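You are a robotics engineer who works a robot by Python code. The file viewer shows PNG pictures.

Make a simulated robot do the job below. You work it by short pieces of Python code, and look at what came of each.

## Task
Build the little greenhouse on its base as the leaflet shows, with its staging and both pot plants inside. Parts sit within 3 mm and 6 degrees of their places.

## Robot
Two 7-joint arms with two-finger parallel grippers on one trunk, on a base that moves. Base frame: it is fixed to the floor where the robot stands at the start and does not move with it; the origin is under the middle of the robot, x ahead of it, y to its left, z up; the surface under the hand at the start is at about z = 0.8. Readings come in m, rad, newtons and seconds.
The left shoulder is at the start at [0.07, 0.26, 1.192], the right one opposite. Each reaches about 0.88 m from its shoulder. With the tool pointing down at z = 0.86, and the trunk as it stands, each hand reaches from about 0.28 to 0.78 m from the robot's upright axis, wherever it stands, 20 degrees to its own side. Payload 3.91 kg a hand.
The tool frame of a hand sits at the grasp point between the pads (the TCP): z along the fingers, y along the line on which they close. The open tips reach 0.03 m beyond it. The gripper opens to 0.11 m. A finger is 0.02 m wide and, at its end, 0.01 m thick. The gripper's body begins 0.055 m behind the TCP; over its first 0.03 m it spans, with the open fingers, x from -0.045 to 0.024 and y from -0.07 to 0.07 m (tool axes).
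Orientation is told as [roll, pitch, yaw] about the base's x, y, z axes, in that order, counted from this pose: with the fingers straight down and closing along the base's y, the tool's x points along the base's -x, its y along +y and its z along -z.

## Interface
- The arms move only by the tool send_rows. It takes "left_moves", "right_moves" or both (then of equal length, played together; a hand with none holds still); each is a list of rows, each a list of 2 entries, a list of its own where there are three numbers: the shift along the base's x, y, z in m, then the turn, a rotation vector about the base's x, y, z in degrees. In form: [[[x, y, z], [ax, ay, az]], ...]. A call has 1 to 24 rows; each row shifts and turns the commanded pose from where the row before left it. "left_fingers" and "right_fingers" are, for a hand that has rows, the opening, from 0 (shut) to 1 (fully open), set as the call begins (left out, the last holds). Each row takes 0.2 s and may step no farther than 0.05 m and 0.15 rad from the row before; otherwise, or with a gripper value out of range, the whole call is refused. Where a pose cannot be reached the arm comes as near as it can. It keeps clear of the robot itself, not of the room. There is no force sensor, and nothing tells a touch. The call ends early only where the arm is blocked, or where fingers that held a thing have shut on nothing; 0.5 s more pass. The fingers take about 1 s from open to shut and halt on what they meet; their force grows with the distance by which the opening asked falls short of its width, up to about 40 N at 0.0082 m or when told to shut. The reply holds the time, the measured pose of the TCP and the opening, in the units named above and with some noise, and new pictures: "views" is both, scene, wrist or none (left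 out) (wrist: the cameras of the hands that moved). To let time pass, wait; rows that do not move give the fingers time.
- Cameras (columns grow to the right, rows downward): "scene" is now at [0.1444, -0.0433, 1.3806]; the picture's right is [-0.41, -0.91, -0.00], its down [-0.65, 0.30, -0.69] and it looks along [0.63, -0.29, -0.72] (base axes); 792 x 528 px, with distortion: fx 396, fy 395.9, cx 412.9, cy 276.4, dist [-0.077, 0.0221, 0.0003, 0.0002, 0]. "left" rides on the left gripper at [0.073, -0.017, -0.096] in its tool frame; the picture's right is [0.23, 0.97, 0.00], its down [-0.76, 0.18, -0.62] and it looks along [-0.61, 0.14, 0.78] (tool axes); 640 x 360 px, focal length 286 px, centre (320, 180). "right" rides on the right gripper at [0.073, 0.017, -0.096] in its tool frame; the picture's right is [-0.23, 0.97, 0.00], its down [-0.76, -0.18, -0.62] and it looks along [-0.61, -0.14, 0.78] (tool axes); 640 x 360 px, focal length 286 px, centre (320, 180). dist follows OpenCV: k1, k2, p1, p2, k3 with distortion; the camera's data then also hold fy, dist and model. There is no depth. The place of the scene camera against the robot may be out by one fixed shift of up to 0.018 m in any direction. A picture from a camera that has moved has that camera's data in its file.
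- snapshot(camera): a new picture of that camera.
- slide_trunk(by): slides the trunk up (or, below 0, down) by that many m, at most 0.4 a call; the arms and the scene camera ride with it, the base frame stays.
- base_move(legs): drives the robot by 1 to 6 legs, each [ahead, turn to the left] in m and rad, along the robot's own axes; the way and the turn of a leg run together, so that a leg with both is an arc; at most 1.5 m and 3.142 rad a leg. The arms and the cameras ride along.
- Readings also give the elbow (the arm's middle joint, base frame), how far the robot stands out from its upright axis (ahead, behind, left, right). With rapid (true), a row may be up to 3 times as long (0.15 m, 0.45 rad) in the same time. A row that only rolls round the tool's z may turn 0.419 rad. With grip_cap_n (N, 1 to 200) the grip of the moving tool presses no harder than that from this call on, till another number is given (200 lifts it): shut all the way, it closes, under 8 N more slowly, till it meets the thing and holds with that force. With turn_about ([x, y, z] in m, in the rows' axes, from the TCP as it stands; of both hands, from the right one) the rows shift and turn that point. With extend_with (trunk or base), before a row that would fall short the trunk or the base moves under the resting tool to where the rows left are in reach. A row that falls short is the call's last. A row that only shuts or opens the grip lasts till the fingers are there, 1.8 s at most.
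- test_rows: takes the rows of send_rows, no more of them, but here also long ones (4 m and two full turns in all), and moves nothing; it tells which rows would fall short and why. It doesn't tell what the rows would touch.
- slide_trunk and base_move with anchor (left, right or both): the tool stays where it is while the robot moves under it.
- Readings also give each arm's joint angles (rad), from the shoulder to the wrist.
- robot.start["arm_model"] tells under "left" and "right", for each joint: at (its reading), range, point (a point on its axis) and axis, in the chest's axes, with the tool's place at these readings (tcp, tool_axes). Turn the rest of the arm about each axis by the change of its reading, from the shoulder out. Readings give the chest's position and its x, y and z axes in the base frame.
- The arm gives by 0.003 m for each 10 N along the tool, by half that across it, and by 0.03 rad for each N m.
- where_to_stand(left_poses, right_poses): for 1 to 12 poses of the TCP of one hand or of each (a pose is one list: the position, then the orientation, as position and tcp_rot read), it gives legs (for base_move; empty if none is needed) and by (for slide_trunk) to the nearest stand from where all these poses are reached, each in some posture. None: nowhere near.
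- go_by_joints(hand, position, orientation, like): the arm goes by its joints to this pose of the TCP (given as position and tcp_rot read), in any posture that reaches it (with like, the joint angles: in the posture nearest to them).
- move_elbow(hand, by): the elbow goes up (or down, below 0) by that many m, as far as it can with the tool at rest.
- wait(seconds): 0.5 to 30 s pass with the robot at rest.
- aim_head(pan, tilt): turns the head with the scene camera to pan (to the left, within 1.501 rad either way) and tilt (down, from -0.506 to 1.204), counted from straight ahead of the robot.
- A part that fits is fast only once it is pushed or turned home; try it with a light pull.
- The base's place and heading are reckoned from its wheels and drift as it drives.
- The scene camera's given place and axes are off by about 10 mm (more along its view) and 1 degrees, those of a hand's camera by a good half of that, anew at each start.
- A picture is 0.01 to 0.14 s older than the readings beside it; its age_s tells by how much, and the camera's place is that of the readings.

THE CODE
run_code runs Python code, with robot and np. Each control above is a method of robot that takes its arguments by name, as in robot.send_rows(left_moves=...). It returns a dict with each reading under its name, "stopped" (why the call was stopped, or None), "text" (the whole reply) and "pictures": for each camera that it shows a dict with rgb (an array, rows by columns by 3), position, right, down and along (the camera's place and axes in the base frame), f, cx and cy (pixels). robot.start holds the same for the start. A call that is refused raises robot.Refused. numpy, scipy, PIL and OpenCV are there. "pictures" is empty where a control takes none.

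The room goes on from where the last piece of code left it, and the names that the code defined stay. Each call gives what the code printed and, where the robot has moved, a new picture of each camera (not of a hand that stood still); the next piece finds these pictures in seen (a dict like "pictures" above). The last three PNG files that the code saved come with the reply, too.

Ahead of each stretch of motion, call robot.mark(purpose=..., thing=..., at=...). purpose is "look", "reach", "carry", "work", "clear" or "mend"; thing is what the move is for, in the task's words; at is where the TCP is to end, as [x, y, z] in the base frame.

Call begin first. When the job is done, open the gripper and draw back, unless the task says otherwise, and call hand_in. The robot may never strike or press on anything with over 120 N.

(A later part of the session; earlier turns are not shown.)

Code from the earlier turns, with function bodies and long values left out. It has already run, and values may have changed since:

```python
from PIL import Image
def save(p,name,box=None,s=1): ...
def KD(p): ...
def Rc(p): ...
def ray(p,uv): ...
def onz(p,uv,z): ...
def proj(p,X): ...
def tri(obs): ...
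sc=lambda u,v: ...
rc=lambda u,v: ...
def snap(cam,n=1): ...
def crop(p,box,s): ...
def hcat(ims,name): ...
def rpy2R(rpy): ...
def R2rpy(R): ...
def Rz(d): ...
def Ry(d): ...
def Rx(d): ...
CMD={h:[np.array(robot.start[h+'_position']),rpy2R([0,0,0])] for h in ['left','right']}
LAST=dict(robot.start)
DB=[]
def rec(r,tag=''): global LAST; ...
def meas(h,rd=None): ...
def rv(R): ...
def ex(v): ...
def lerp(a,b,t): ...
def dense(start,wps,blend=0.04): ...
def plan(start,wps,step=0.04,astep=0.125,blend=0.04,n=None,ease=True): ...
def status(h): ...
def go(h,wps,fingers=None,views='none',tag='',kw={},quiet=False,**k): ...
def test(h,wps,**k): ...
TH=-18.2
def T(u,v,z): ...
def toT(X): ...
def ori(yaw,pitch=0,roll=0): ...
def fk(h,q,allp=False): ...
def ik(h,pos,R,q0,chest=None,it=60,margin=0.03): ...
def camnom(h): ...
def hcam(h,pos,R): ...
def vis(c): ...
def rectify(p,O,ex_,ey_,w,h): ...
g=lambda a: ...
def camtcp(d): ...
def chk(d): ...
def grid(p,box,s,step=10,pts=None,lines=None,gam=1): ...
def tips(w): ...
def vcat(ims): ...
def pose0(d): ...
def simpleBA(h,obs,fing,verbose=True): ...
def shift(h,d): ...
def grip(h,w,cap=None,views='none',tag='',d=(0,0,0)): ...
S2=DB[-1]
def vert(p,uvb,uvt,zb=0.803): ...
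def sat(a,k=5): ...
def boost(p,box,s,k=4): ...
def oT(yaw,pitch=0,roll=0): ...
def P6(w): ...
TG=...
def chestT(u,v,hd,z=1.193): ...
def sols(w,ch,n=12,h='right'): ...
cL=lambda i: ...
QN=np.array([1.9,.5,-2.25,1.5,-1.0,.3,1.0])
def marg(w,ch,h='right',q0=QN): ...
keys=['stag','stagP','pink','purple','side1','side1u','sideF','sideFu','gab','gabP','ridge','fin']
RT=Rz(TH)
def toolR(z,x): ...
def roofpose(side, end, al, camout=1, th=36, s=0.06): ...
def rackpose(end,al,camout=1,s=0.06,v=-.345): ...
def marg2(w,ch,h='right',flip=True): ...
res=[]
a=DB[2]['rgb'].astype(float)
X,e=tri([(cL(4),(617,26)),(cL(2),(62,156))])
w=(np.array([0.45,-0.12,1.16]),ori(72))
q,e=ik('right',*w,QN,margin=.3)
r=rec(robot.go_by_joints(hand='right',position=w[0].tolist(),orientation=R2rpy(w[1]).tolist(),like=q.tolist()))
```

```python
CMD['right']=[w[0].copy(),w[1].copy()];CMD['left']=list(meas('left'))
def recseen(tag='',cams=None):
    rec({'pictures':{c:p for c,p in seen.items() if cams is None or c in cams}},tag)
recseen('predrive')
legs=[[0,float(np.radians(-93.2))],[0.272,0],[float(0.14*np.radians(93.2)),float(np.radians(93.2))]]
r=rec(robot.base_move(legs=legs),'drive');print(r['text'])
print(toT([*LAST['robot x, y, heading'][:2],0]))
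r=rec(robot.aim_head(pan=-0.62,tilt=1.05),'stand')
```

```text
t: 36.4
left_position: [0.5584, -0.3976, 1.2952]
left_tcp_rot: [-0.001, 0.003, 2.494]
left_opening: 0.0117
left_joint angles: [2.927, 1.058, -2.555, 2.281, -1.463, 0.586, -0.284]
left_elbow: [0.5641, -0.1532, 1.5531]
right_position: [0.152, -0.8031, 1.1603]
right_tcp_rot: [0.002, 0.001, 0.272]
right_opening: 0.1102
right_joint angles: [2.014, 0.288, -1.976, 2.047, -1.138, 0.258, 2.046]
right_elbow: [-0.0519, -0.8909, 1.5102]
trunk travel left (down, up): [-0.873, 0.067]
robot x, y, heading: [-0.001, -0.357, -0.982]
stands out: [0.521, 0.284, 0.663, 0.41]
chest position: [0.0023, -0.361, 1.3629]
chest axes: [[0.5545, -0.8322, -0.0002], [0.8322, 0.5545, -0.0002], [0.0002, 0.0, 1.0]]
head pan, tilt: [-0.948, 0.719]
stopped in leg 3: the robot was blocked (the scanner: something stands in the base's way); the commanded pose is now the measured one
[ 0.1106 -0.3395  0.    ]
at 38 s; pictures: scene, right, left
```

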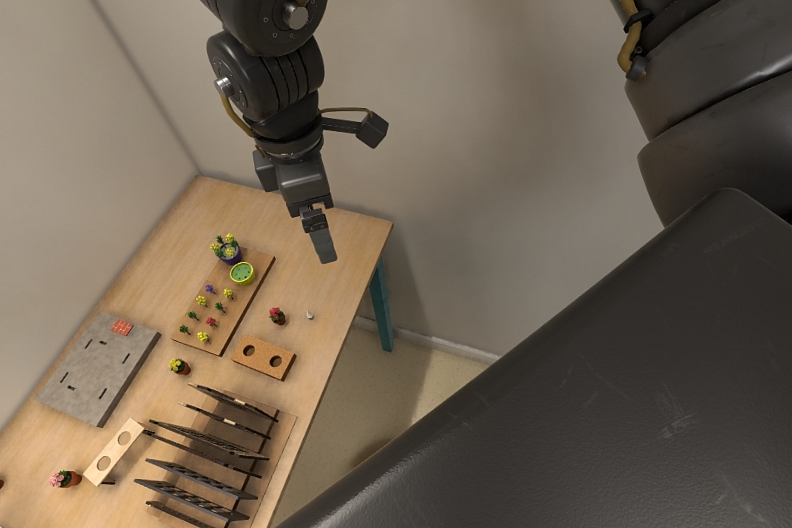

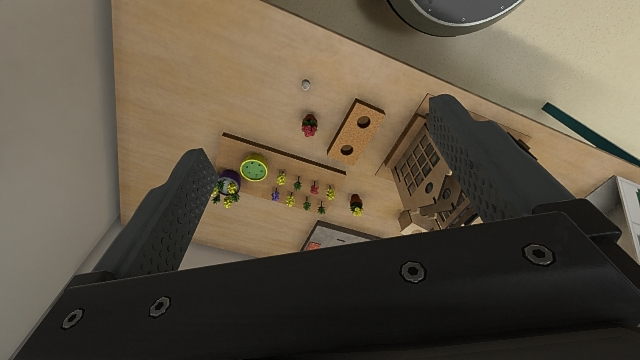

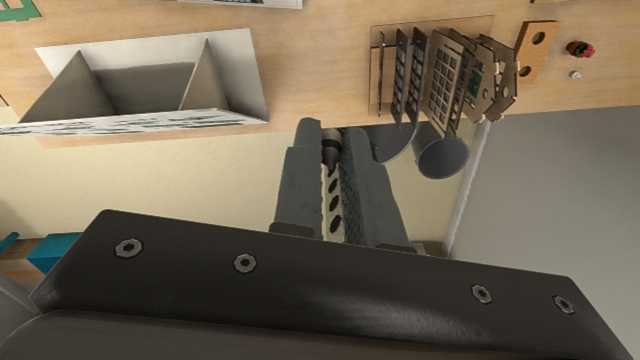

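```python
recseen('stop1',['left','right'])
for h in CMD: CMD[h]=list(meas(h))
print([(d['id'],d['cam'],d['tag']) for d in DB[13:]])
res=[]
for u in [.11]:
  for v in [-.1,-.2,-.34,-.45,-.55,-.65]:
    for hd in [20,30,40,50,60,75]:
      for z in [1.25,1.30,1.36]:
        ms=[];ch=chestT(u,v,hd,z)
        for k in ['side1u','sideF']+keys:
            ms.append(marg2(TG[k],ch)[0])
            if ms[-1]<0 and k!='purple':break
        else: res.append((float(round(sum(np.sort(ms)[:4]),2)),u,v,hd,z,ms[2:],[marg2(w,ch,flip=False)[0] for w in [roofpose(-1,-1,60,-1),roofpose(-1,-1,60,1),rackpose(-1,60,-1),rackpose(-1,30,-1),roofpose(1,-1,30,-1)]]))
res.sort(reverse=True)
for x in res[:40]:print(x)
grid(DB[-2] if DB[-2]['cam']=='right' else DB[-1],(280,60,500,260),6,20).save('a.png')
grid(DB[-1] if DB[-1]['cam']=='left' else DB[-2],(360,0,610,150),5,20).save('b.png')
```

```text
[(13, 'scene', 'kit'), (14, 'scene', 'predrive'), (15, 'right', 'predrive'), (16, 'left', 'predrive'), (17, 'scene', 'drive'), (18, 'scene', 'stand'), (19, 'right', 'stop1'), (20, 'left', 'stop1')]
(1.2, 0.11, -0.1, 50, 1.36, [0.3, 0.3, 0.3, 0.3, 0.3, 0.3, 0.3, 0.3, 0.3, 0.3, 0.3, 0.3], [-1, -1, -1, 0.3, 0.3])
(0.82, 0.11, -0.45, 50, 1.36, [0.3, 0.3, 0.3, 0.2, 0.3, 0.3, 0.3, 0.3, 0.02, 0.3, 0.3, 0.3], [0.3, 0.3, -1, -1, 0.3])
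(-0.1, 0.11, -0.2, 30, 1.36, [0.3, 0.3, 0.3, -1, 0.3, 0.3, 0.3, 0.3, 0.3, 0.3, 0.3, 0.3], [-1, -1, -1, 0.3, 0.3])
(-0.1, 0.11, -0.34, 30, 1.36, [0.3, 0.3, 0.3, -1, 0.3, 0.3, 0.3, 0.3, 0.3, 0.3, 0.3, 0.3], [-1, -1, -1, -1, 0.3])
(-0.1, 0.11, -0.45, 40, 1.36, [0.3, 0.3, 0.3, -1, 0.3, 0.3, 0.3, 0.3, 0.3, 0.3, 0.3, 0.3], [0.3, 0.3, -1, 0.02, 0.3])
(-0.1, 0.11, -0.45, 30, 1.3, [0.3, 0.3, 0.3, -1, 0.3, 0.3, 0.3, 0.3, 0.3, 0.3, 0.3, 0.3], [0.3, 0.3, -1, -1, 0.3])
(-0.1, 0.11, -0.45, 30, 1.25, [0.3, 0.3, 0.3, -1, 0.3, 0.3, 0.3, 0.3, 0.3, 0.3, 0.3, 0.3], [0.3, 0.3, -1, -1, 0.3])
(-0.1, 0.11, -0.55, 60, 1.36, [0.3, 0.3, 0.3, -1, 0.3, 0.3, 0.3, 0.3, 0.3, 0.3, 0.3, 0.3], [0.3, 0.3, -1, 0.3, 0.3])
(-0.1, 0.11, -0.55, 50, 1.36, [0.3, 0.3, 0.3, -1, 0.3, 0.3, 0.3, 0.3, 0.3, 0.3, 0.3, 0.3], [0.3, 0.3, -1, 0.3, 0.3])
(-0.1, 0.11, -0.55, 50, 1.3, [0.3, 0.3, 0.3, -1, 0.3, 0.3, 0.3, 0.3, 0.3, 0.3, 0.3, 0.3], [0.3, 0.3, -1, 0.3, 0.3])
(-0.1, 0.11, -0.65, 75, 1.36, [0.3, 0.3, 0.3, -1, 0.3, 0.3, 0.3, 0.3, 0.3, 0.3, 0.3, 0.3], [0.3, -1, -1, 0.3, 0.3])
(-0.1, 0.11, -0.65, 60, 1.3, [0.3, 0.3, 0.3, -1, 0.3, 0.3, 0.3, 0.3, 0.3, 0.3, 0.3, 0.3], [0.3, 0.3, -1, 0.3, 0.3])
(-0.2, 0.11, -0.55, 40, 1.3, [0.3, 0.3, 0.2, -1, 0.3, 0.3, 0.3, 0.3, 0.3, 0.3, 0.3, 0.3], [0.3, 0.3, -1, 0.3, 0.3])
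(-0.3, 0.11, -0.1, 30, 1.36, [0.3, 0.3, 0.3, -1, 0.3, 0.3, 0.2, 0.3, 0.3, 0.3, 0.3, 0.3], [-1, -1, -1, 0.3, 0.3])
(-0.5, 0.11, -0.2, 20, 1.3, [0.3, 0.3, 0.3, -1, 0.3, 0.3, 0.1, 0.3, 0.3, 0.3, 0.3, 0.3], [-1, -1, -1, -1, 0.3])
at 38 s; pictures: a.png, b.png
```

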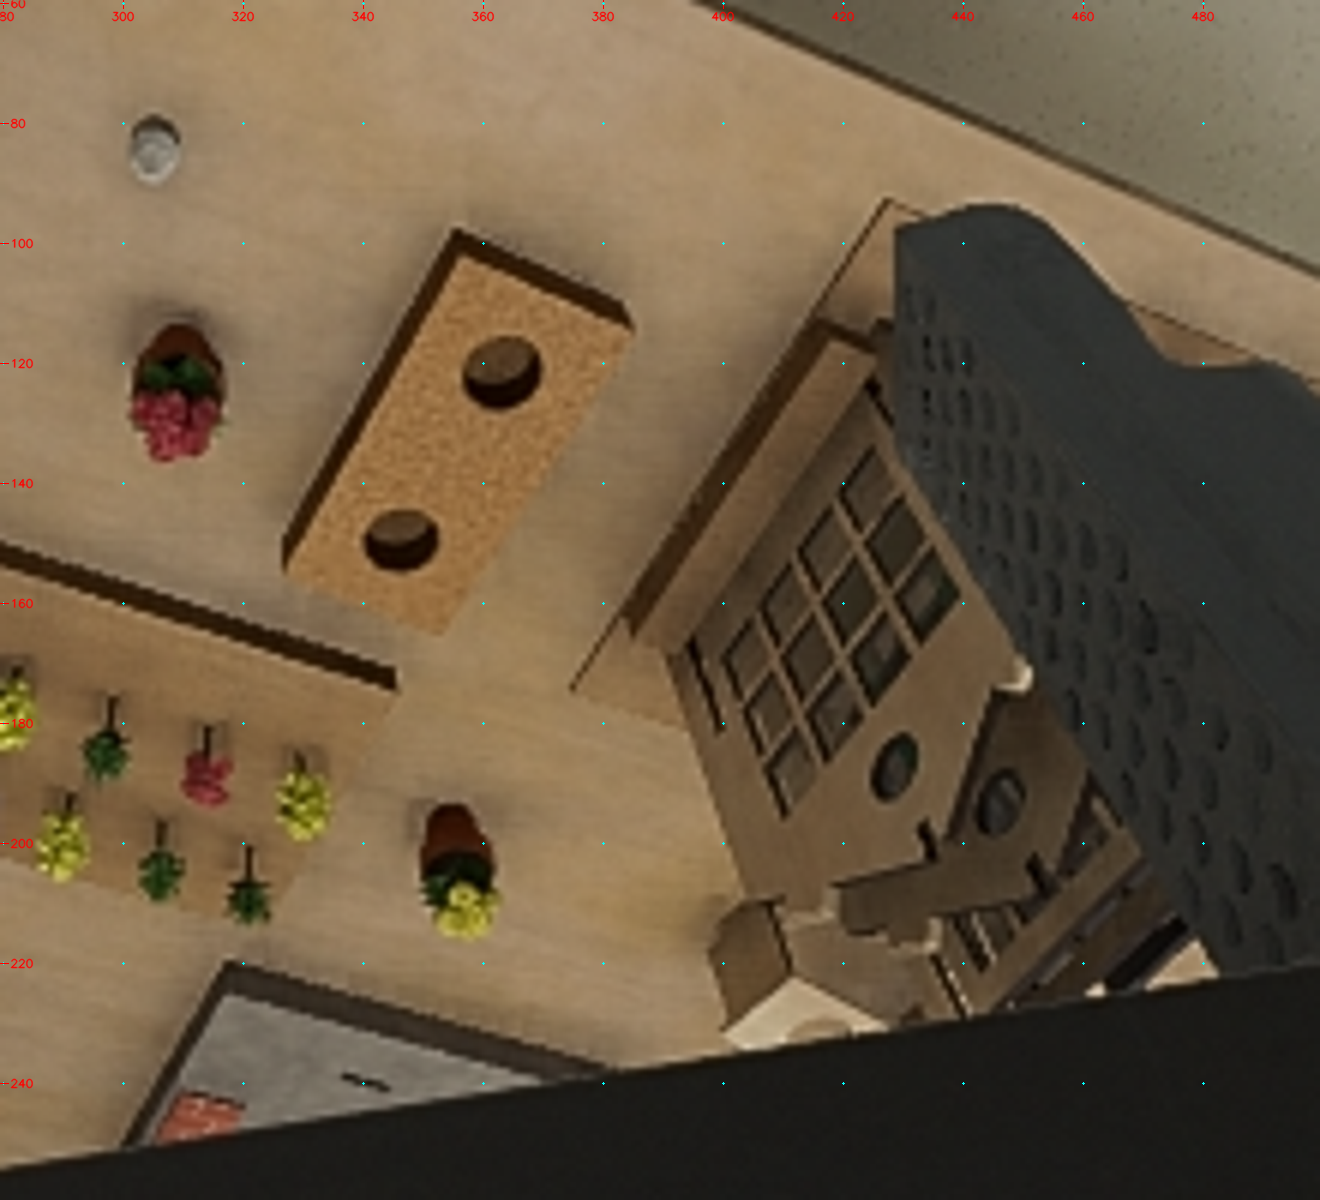

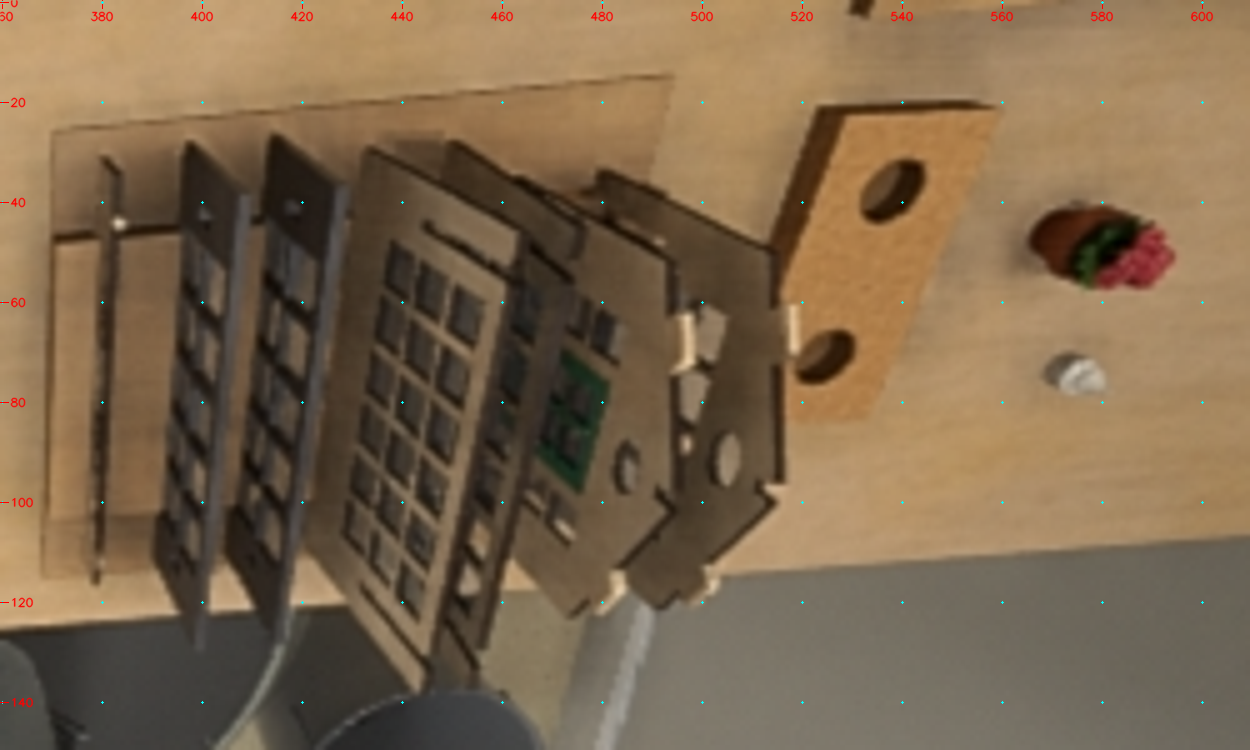

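```python
def wid(p,a,b,z):
    X=onz(p,(np.array(a)+b)/2,z);o,d1=ray(p,a);o,d2=ray(p,b);return round(1000*np.linalg.norm(d1-d2)*np.linalg.norm(X-o),1)
o=Image.new('RGB',(1400,1000))
for k,(d,c) in enumerate([(DB[19],(309,124)),(DB[19],(356,204)),(DB[1],(332,152)),(DB[1],(350,208)),(DB[1],(183,94)),(DB[18],(278,316)),(DB[18],(180,367)),(DB[18],(66,479))]):
    o.paste(grid(d,(c[0]-17,c[1]-20,c[0]+18,c[1]+20),10,5,gam=.8),(350*(k%4),400*(k//4)))
o.paste(grid(DB[1],(255,100,335,135),6,10),(0,800));o.save('a.png')
print('red',wid(DB[19],(302,123),(317.3,123),.825),'yellow',wid(DB[19],(349.7,204),(362.2,204),.825),'pink',wid(DB[1],(323.5,151),(338.3,151),.825),'purple',wid(DB[1],(342.7,206.5),(355.5,206.5),.825))
print('cork hole',wid(DB[19],(356.5,121.5),(370,121.5),.815),'staging hole',wid(DB[1],(269,113),(284,114),.84))
```

```text
red 25.4 yellow 25.5 pink 25.8 purple 25.9
cork hole 22.6 staging hole 22.8
at 38 s; pictures: a.png
```

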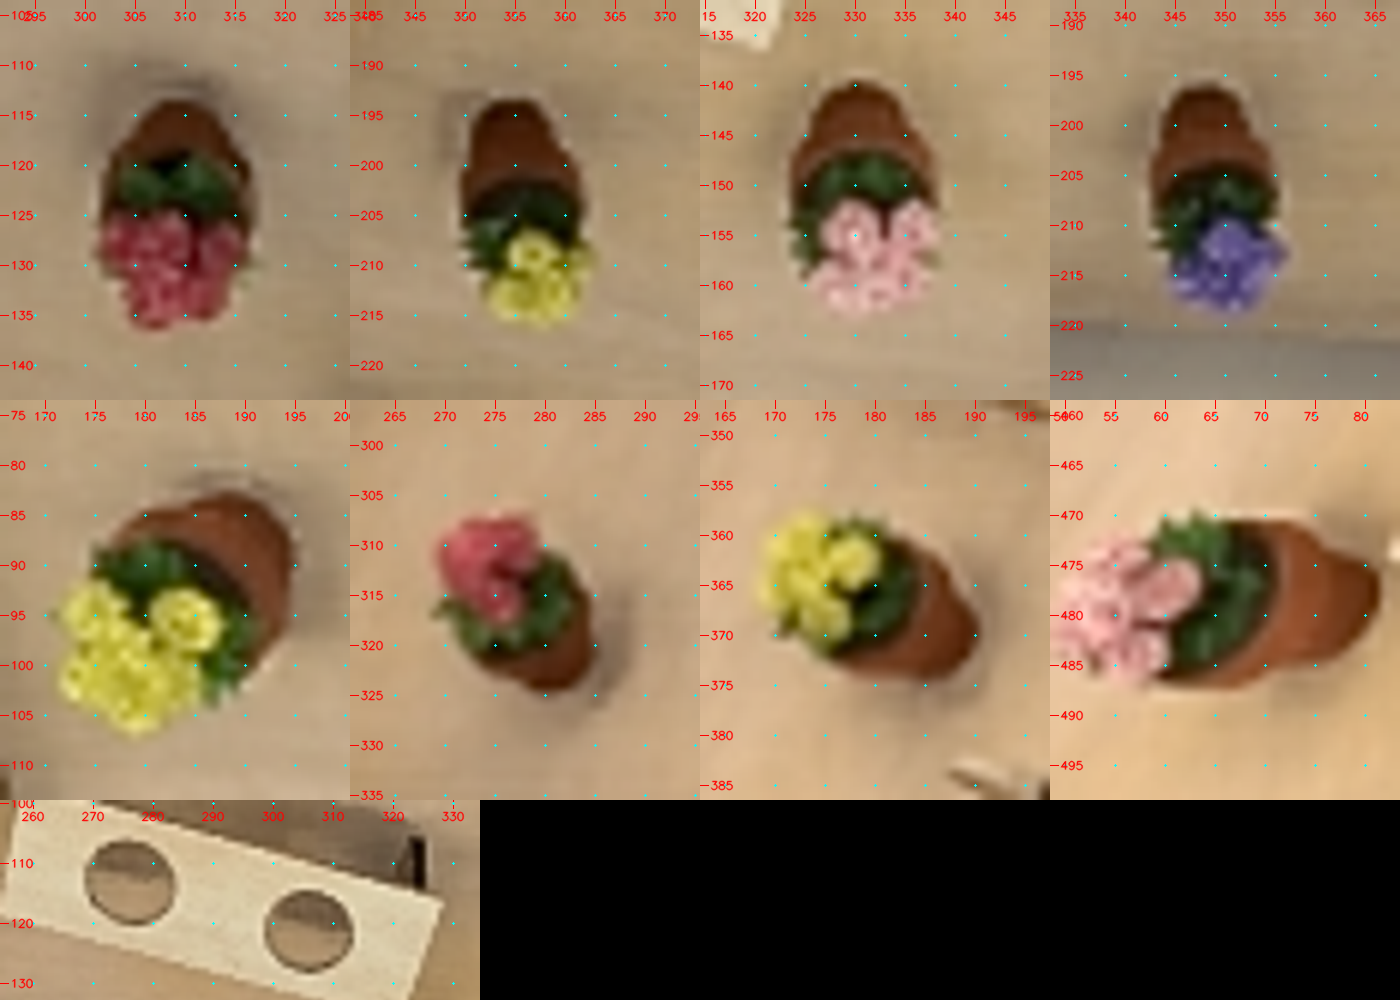

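```python
def lum(p,box,s,lo=20,hi=110):
    a=p['rgb'][box[1]:box[3],box[0]:box[2]].astype(float);a=np.clip((a-lo)/(hi-lo)*255,0,255).astype(np.uint8)
    return Image.fromarray(a).resize((a.shape[1]*s,a.shape[0]*s),Image.NEAREST)
hcat([lum(DB[4],(294,0,340,75),13),lum(DB[2],(220,150,305,200),9)],'a.png')
hcat([crop(DB[4],(560,160,640,260),7),crop(DB[2],(175,10,345,140),5)],'b.png')
crop(DB[15],(160,0,350,200),6).rotate(-90,expand=True).save('c.png')
```

```text
at 38 s; pictures: a.png, b.png, c.png
```

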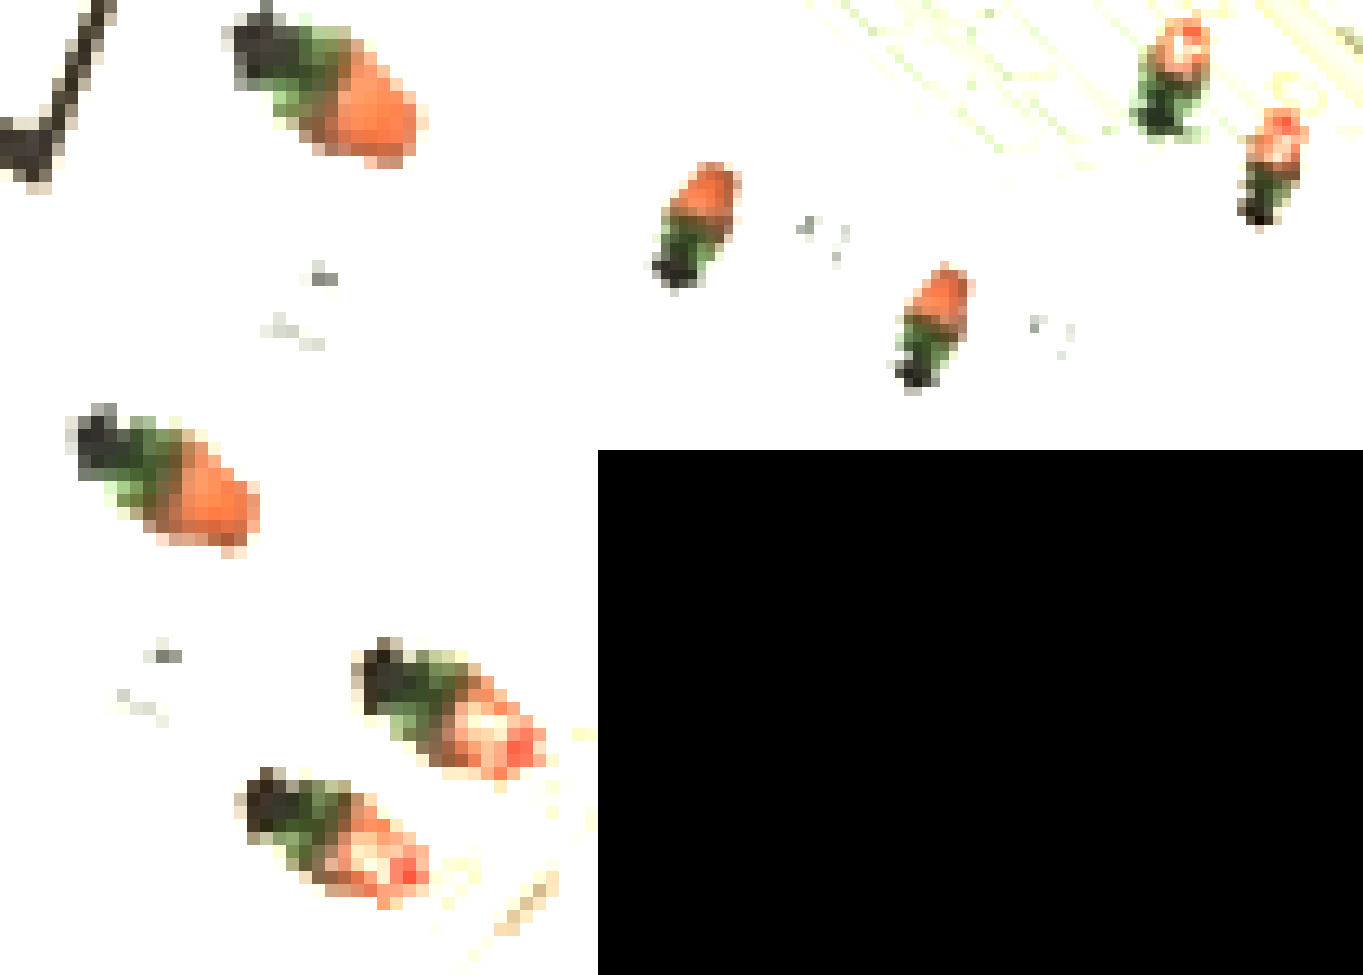

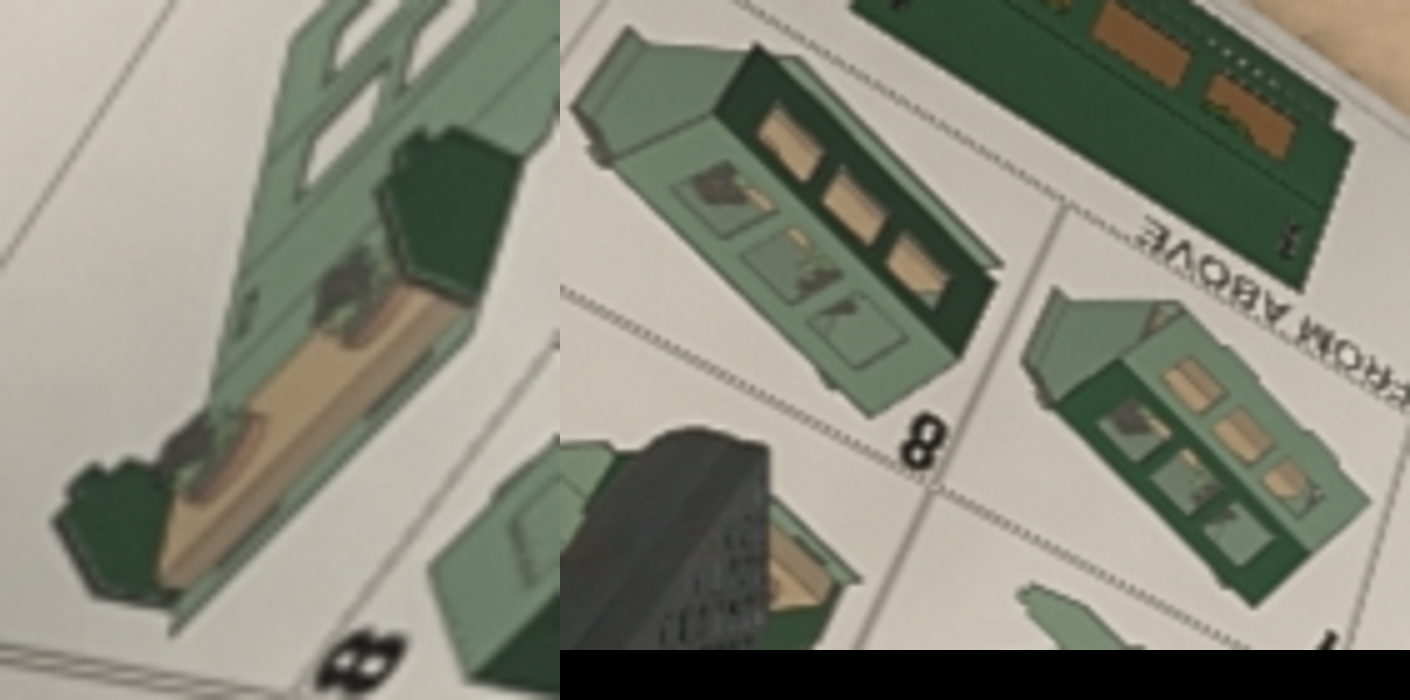

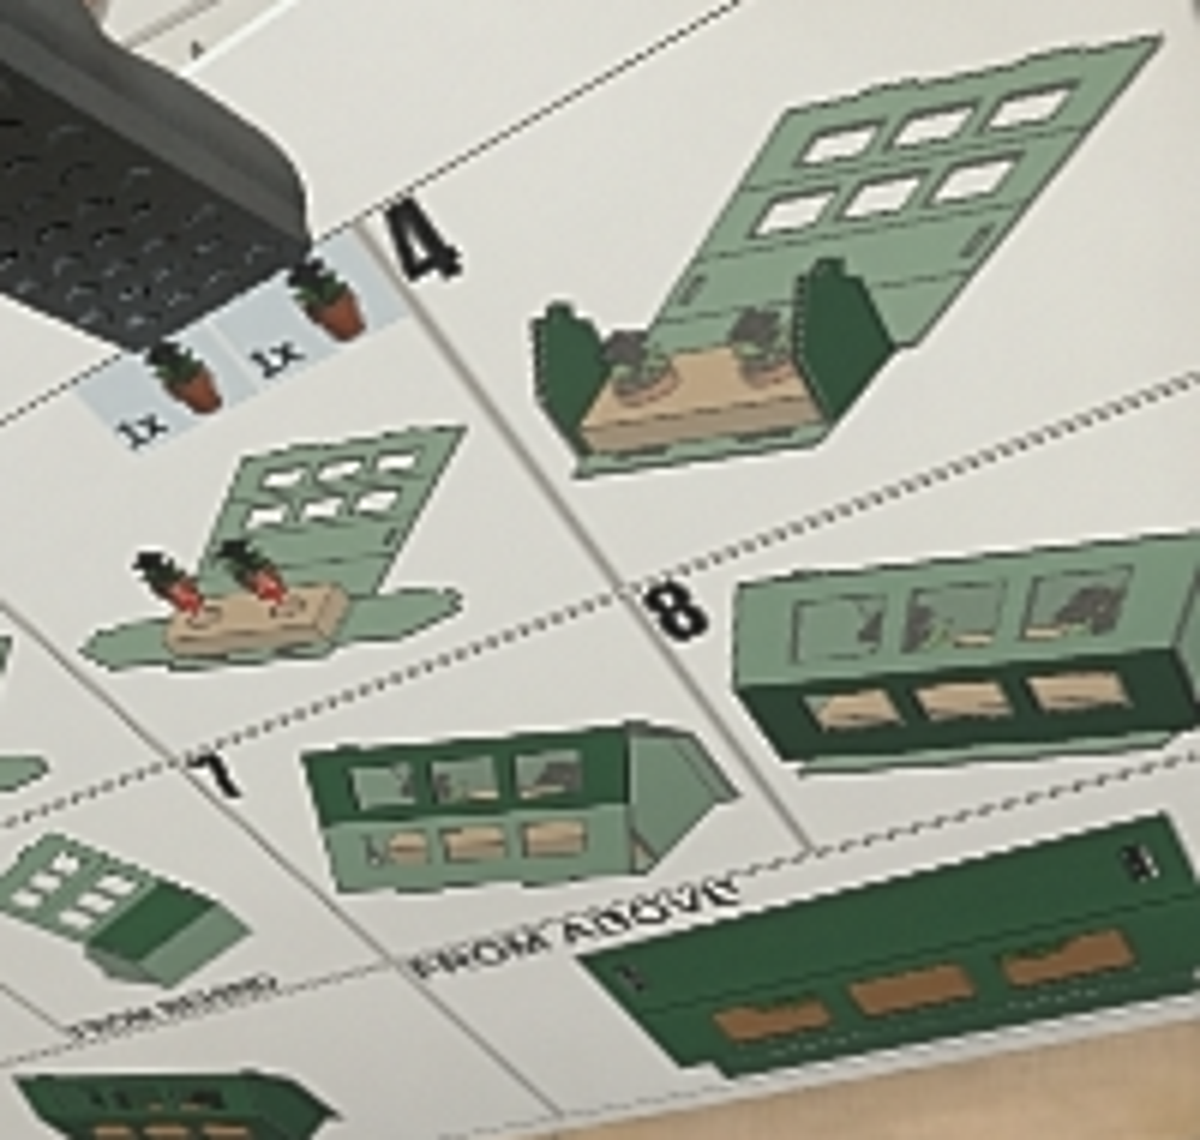

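```python
cR=lambda i:hcam('right',*meas('right',DB[i]['rd']))
X,e=tri([(cL(20),(443,158)),(cL(16),(424,220)),(cL(12),(434,244))]);print('bin top',toT(X),e,wid(cL(20),(417,165),(469,151),X[2]))
# room corner: vertical planes
def azline(p,uvs):
    o=toT(p['position']);a=np.mean([np.arctan2(*toT(ray(p,uv)[1])[1::-1]) for uv in uvs]);return o,a
Ls=[azline(DB[13],[(499,165),(520,10)]),azline(DB[18],[(197,171),(90,0)]),azline(DB[14],[(504,160),(522,5)]),azline(cR(19),[(112,228),(0,352)])]
for o,a in Ls: print(o,np.degrees(a),'u at v=-1.00,-1.02:',[round(o[0]+(v-o[1])/np.tan(a),3) for v in(-1,-1.02)])
print('table FR',toT(onz(cR(19),(121,224),.8)),toT(onz(DB[18],(198,176),.8)),'NR',toT(onz(DB[18],(393,222),.8)),toT(onz(cL(16),(604,298),.8)))
def col(d,pts):
    return np.mean([d['rgb'][y-1:y+2,x-1:x+2].reshape(-1,3).mean(0) for x,y in pts],0)
for n,d,a,b in [('purple',S2,(289,262),(300,270)),('pink',S2,(334,284),(320,290)),('red',S2,(526,268),(535,275)),('pink',DB[1],(330,144),(345,145)),('purple',DB[1],(348,200),(362,200)),('yellow',DB[1],(188,89),(200,100)),('red',DB[18],(280,322),(290,325)),('yellow',DB[18],(186,370),(200,370)),('pink',DB[18],(74,479),(75,500))]:
    c=col(d,[a]);t=col(d,[b]);print(n,d['id'],c.round(),(c/t).round(2),(c/c[0]).round(2))
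hcat([grid(DB[19],(0,180,200,360),4,20,gam=.7),grid(DB[18],(130,100,260,240),5,20)],'a.png')
```

```text
bin top [-0.0741 -0.7007  0.2729] [0.0085, 0.0039, 0.0049] 232.3
[ 0.1359 -0.0486  1.3888] -49.20353564044697 u at v=-1.00,-1.02: [np.float64(0.957), np.float64(0.974)]
[ 0.1772 -0.4529  1.5279] -36.39036059107577 u at v=-1.00,-1.02: [np.float64(0.92), np.float64(0.947)]
[ 0.1356 -0.0481  1.5602] -49.60442522823037 u at v=-1.00,-1.02: [np.float64(0.946), np.float64(0.963)]
[ 0.3252 -0.742   1.2564] -24.159075762042683 u at v=-1.00,-1.02: [np.float64(0.9), np.float64(0.945)]
table FR [ 0.9479 -0.9994  0.8   ] [ 0.9032 -0.9816  0.8   ] NR [ 0.378  -0.9774  0.8   ] [ 0.411  -0.9509  0.8   ]
purple 13 [100.  46.  22.] [0.54 0.31 0.21] [1.   0.46 0.22]
pink 13 [116.  54.  27.] [0.57 0.34 0.24] [1.   0.47 0.23]
red 13 [92. 44. 21.] [0.55 0.32 0.22] [1.   0.47 0.23]
pink 1 [79. 37. 16.] [0.46 0.26 0.16] [1.   0.47 0.2 ]
purple 1 [65. 27.  9.] [0.42 0.21 0.1 ] [1.   0.42 0.14]
yellow 1 [81. 42. 24.] [0.46 0.29 0.22] [1.   0.52 0.3 ]
red 18 [60. 26. 10.] [0.34 0.19 0.09] [1.   0.44 0.16]
yellow 18 [84. 36. 14.] [0.43 0.23 0.13] [1.   0.43 0.16]
pink 18 [123.  57.  27.] [0.55 0.32 0.22] [1.   0.46 0.22]
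at 38 s; pictures: a.png
```

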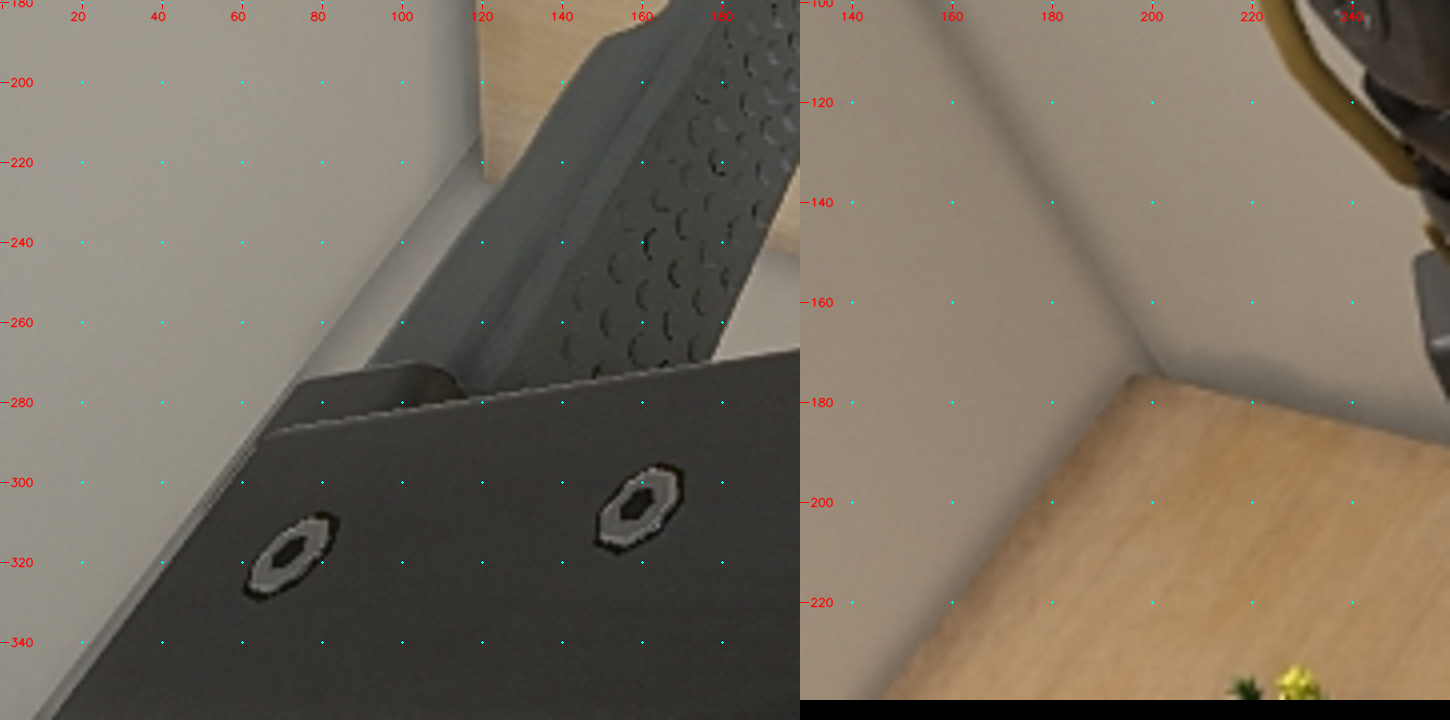

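```python
def circ(c,r,n=60): a=np.linspace(0,2*np.pi,n);return np.array(c)+r*np.c_[np.cos(a),np.sin(a),0*a]
X,e=tri([(cL(16),(424,220)),(cL(12),(434,244))]);print('bin top before',toT(X),e)
ims=[]
for i,box in [(12,(380,170,480,270)),(16,(370,150,470,250)),(20,(360,100,480,200))]:
    rb=np.r_[DB[i]['rd']['robot x, y, heading'][:2],0.3]
    ims.append(grid(DB[i],box,4.5,20,gam=.7,lines=[proj(cL(i),circ(T(-.074,-.70,.273),.116)),(proj(cL(i),circ(T(-.074,-.70,0),.10)),(255,0,0)),(proj(cL(i),circ(rb,.27)),(0,0,255))]))
hcat(ims,'a.png')
for uv in [(377,47),(640,160)]:print('edge R',toT(onz(cR(19),uv,.8)))
for uv in [(45,148),(639,108)]:print('edge L',toT(onz(cL(20),uv,.8)))
rb=np.r_[LAST['robot x, y, heading'][:2],0.3]
grid(DB[19],(240,0,640,200),3,20,gam=.7,lines=[proj(cR(19),circ(rb,.27))]).save('b.png')
```

```text
bin top before [-0.0701 -0.694   0.2743] [0.0013, 0.0013]
edge R [ 0.3978 -0.6232  0.8   ]
edge R [ 0.4006 -0.0513  0.8   ]
edge L [0.4306 0.494  0.8   ]
edge L [ 0.389  -0.8808  0.8   ]
at 38 s; pictures: a.png, b.png
```

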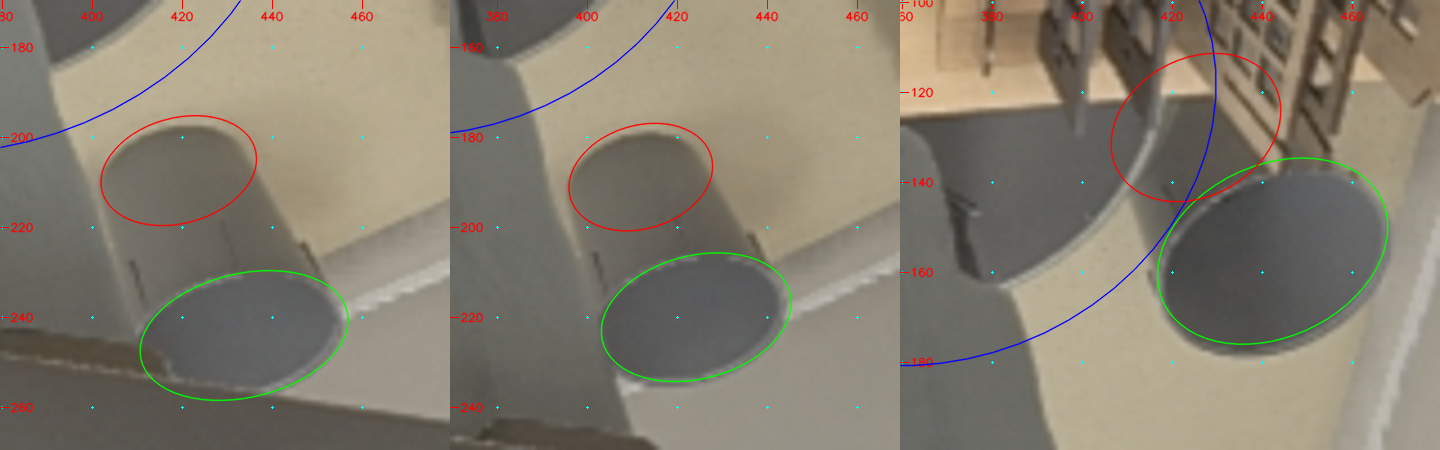

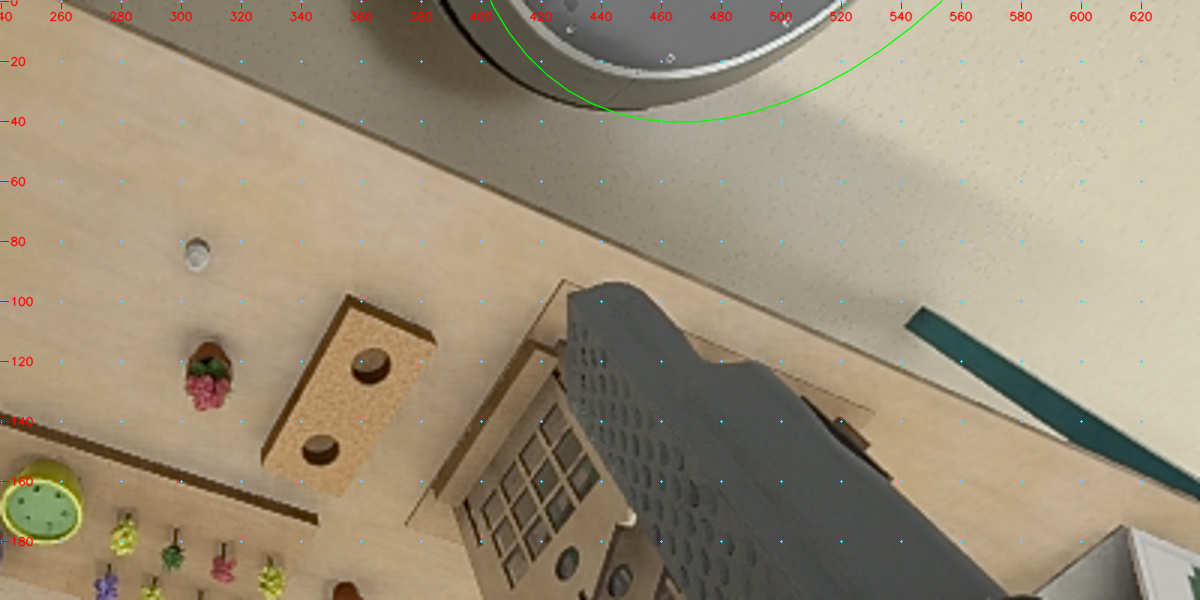

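```python
robot.mark(purpose='mend',thing='stand in front of the kit',at=T(.72,-.38,1.16).tolist())
legs=[[-0.13,0],[0,float(np.radians(15.5))],[0.24,0],[0.06,float(np.radians(35))]]
r=rec(robot.base_move(legs=legs),'drive2');print(r['text'])
print(toT([*LAST['robot x, y, heading'][:2],0]),np.degrees(LAST['robot x, y, heading'][2])-TH)
```

```text
t: 43.3
left_position: [0.5502, -0.0237, 1.2942]
left_tcp_rot: [-0.001, 0.001, -2.897]
left_opening: 0.0117
left_joint angles: [2.925, 1.059, -2.553, 2.283, -1.464, 0.586, -0.284]
left_elbow: [0.361, 0.1343, 1.553]
right_position: [0.6088, -0.5939, 1.1598]
right_tcp_rot: [0.002, -0.001, 1.161]
right_opening: 0.1102
right_joint angles: [2.012, 0.29, -1.974, 2.047, -1.138, 0.257, 2.046]
right_elbow: [0.5477, -0.8065, 1.5096]
trunk travel left (down, up): [-0.873, 0.067]
robot x, y, heading: [0.1722, -0.4311, -0.091]
stands out: [0.521, 0.284, 0.664, 0.41]
chest position: [0.1721, -0.433, 1.363]
chest axes: [[0.9958, -0.0914, -0.0003], [0.0914, 0.9958, -0.0008], [0.0003, 0.0008, 1.0]]
head pan, tilt: [-0.621, 1.052]
[ 0.2982 -0.3557  0.    ] 12.986084064309509
at 43 s; pictures: scene, right, left
```

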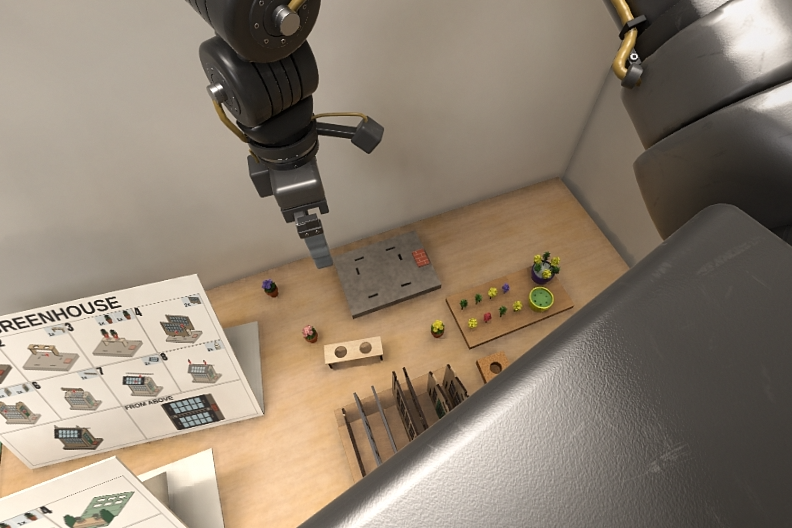

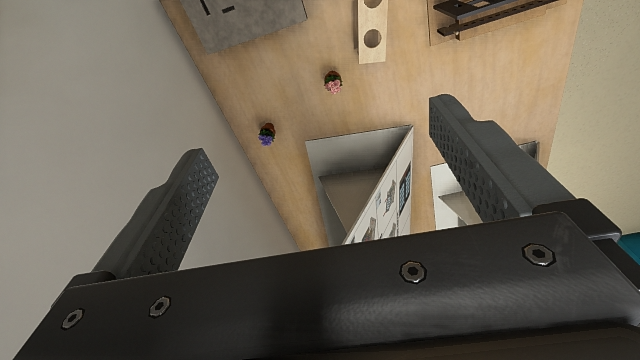

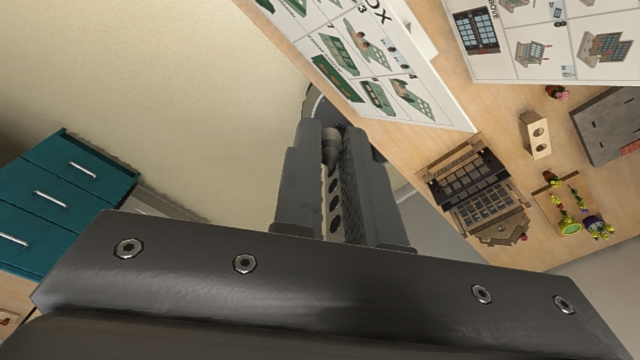

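```python
recseen('stand2',['left','right'])
for h in CMD: CMD[h]=list(meas(h))
print([(d['id'],d['cam'],d['tag']) for d in DB[20:]])
iS=21;iR=[d['id'] for d in DB[22:] if d['cam']=='right'][0];iL=[d['id'] for d in DB[22:] if d['cam']=='left'][0]
for n,uv in [('front',(590,0)),('front',(546,178)),('far',(159,0)),('far',(301,250)),('GH BR',(412.5,125)),('GH back',(305,140)),('purple',(270,129)),('pink',(333,75))]:print(n,toT(onz(cR(iR),uv,.8)))
for n,uv in [('front',(318,88)),('front',(541,272)),('far',(639,228)),('GH BR',(471,82))]:print('L',n,toT(onz(cL(iL),uv,.8)))
for n,uv in [('GH BR',(264,414)),('GH BL',(33,470)),('GH back',(258,321)),('far',(205,291)),('FR',(561,178))]:print('S',n,toT(onz(DB[iS],uv,.8)))
for z in [1.02,1.04,1.06]:print(toT(onz(DB[iS],(196,274),z)),toT(onz(DB[iS],(0,304),z)))
crop(DB[iS],(0,270,270,475),5).save('a.png')
grid(DB[iL],(430,0,640,110),6,20).save('b.png')
```

```text
[(20, 'left', 'stop1'), (21, 'scene', 'drive2'), (22, 'right', 'stand2'), (23, 'left', 'stand2')]
front [ 0.4074 -0.2804  0.8   ]
front [0.4175 0.0408 0.8   ]
far [ 0.9626 -0.4655  0.8   ]
far [0.9716 0.0995 0.8   ]
GH BR [ 0.6599 -0.1662  0.8   ]
GH back [ 0.8508 -0.1979  0.8   ]
purple [ 0.9021 -0.2388  0.8   ]
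pink [ 0.768  -0.2945  0.8   ]
L front [0.4195 0.0496 0.8   ]
L front [ 0.5095 -0.981   0.8   ]
L far [ 0.8062 -0.9508  0.8   ]
L GH BR [ 0.6538 -0.1659  0.8   ]
S GH BR [ 0.6474 -0.1821  0.8   ]
S GH BL [0.7035 0.2212 0.8   ]
S GH back [ 0.8316 -0.2108  0.8   ]
S far [ 0.9434 -0.1187  0.8   ]
S FR [ 0.927  -0.9913  0.8   ]
[ 0.8215 -0.188   1.02  ] [0.8868 0.104  1.02  ]
[ 0.8059 -0.1954  1.04  ] [0.8686 0.0851 1.04  ]
[ 0.7902 -0.2029  1.06  ] [0.8503 0.0661 1.06  ]
at 43 s; pictures: a.png, b.png
```

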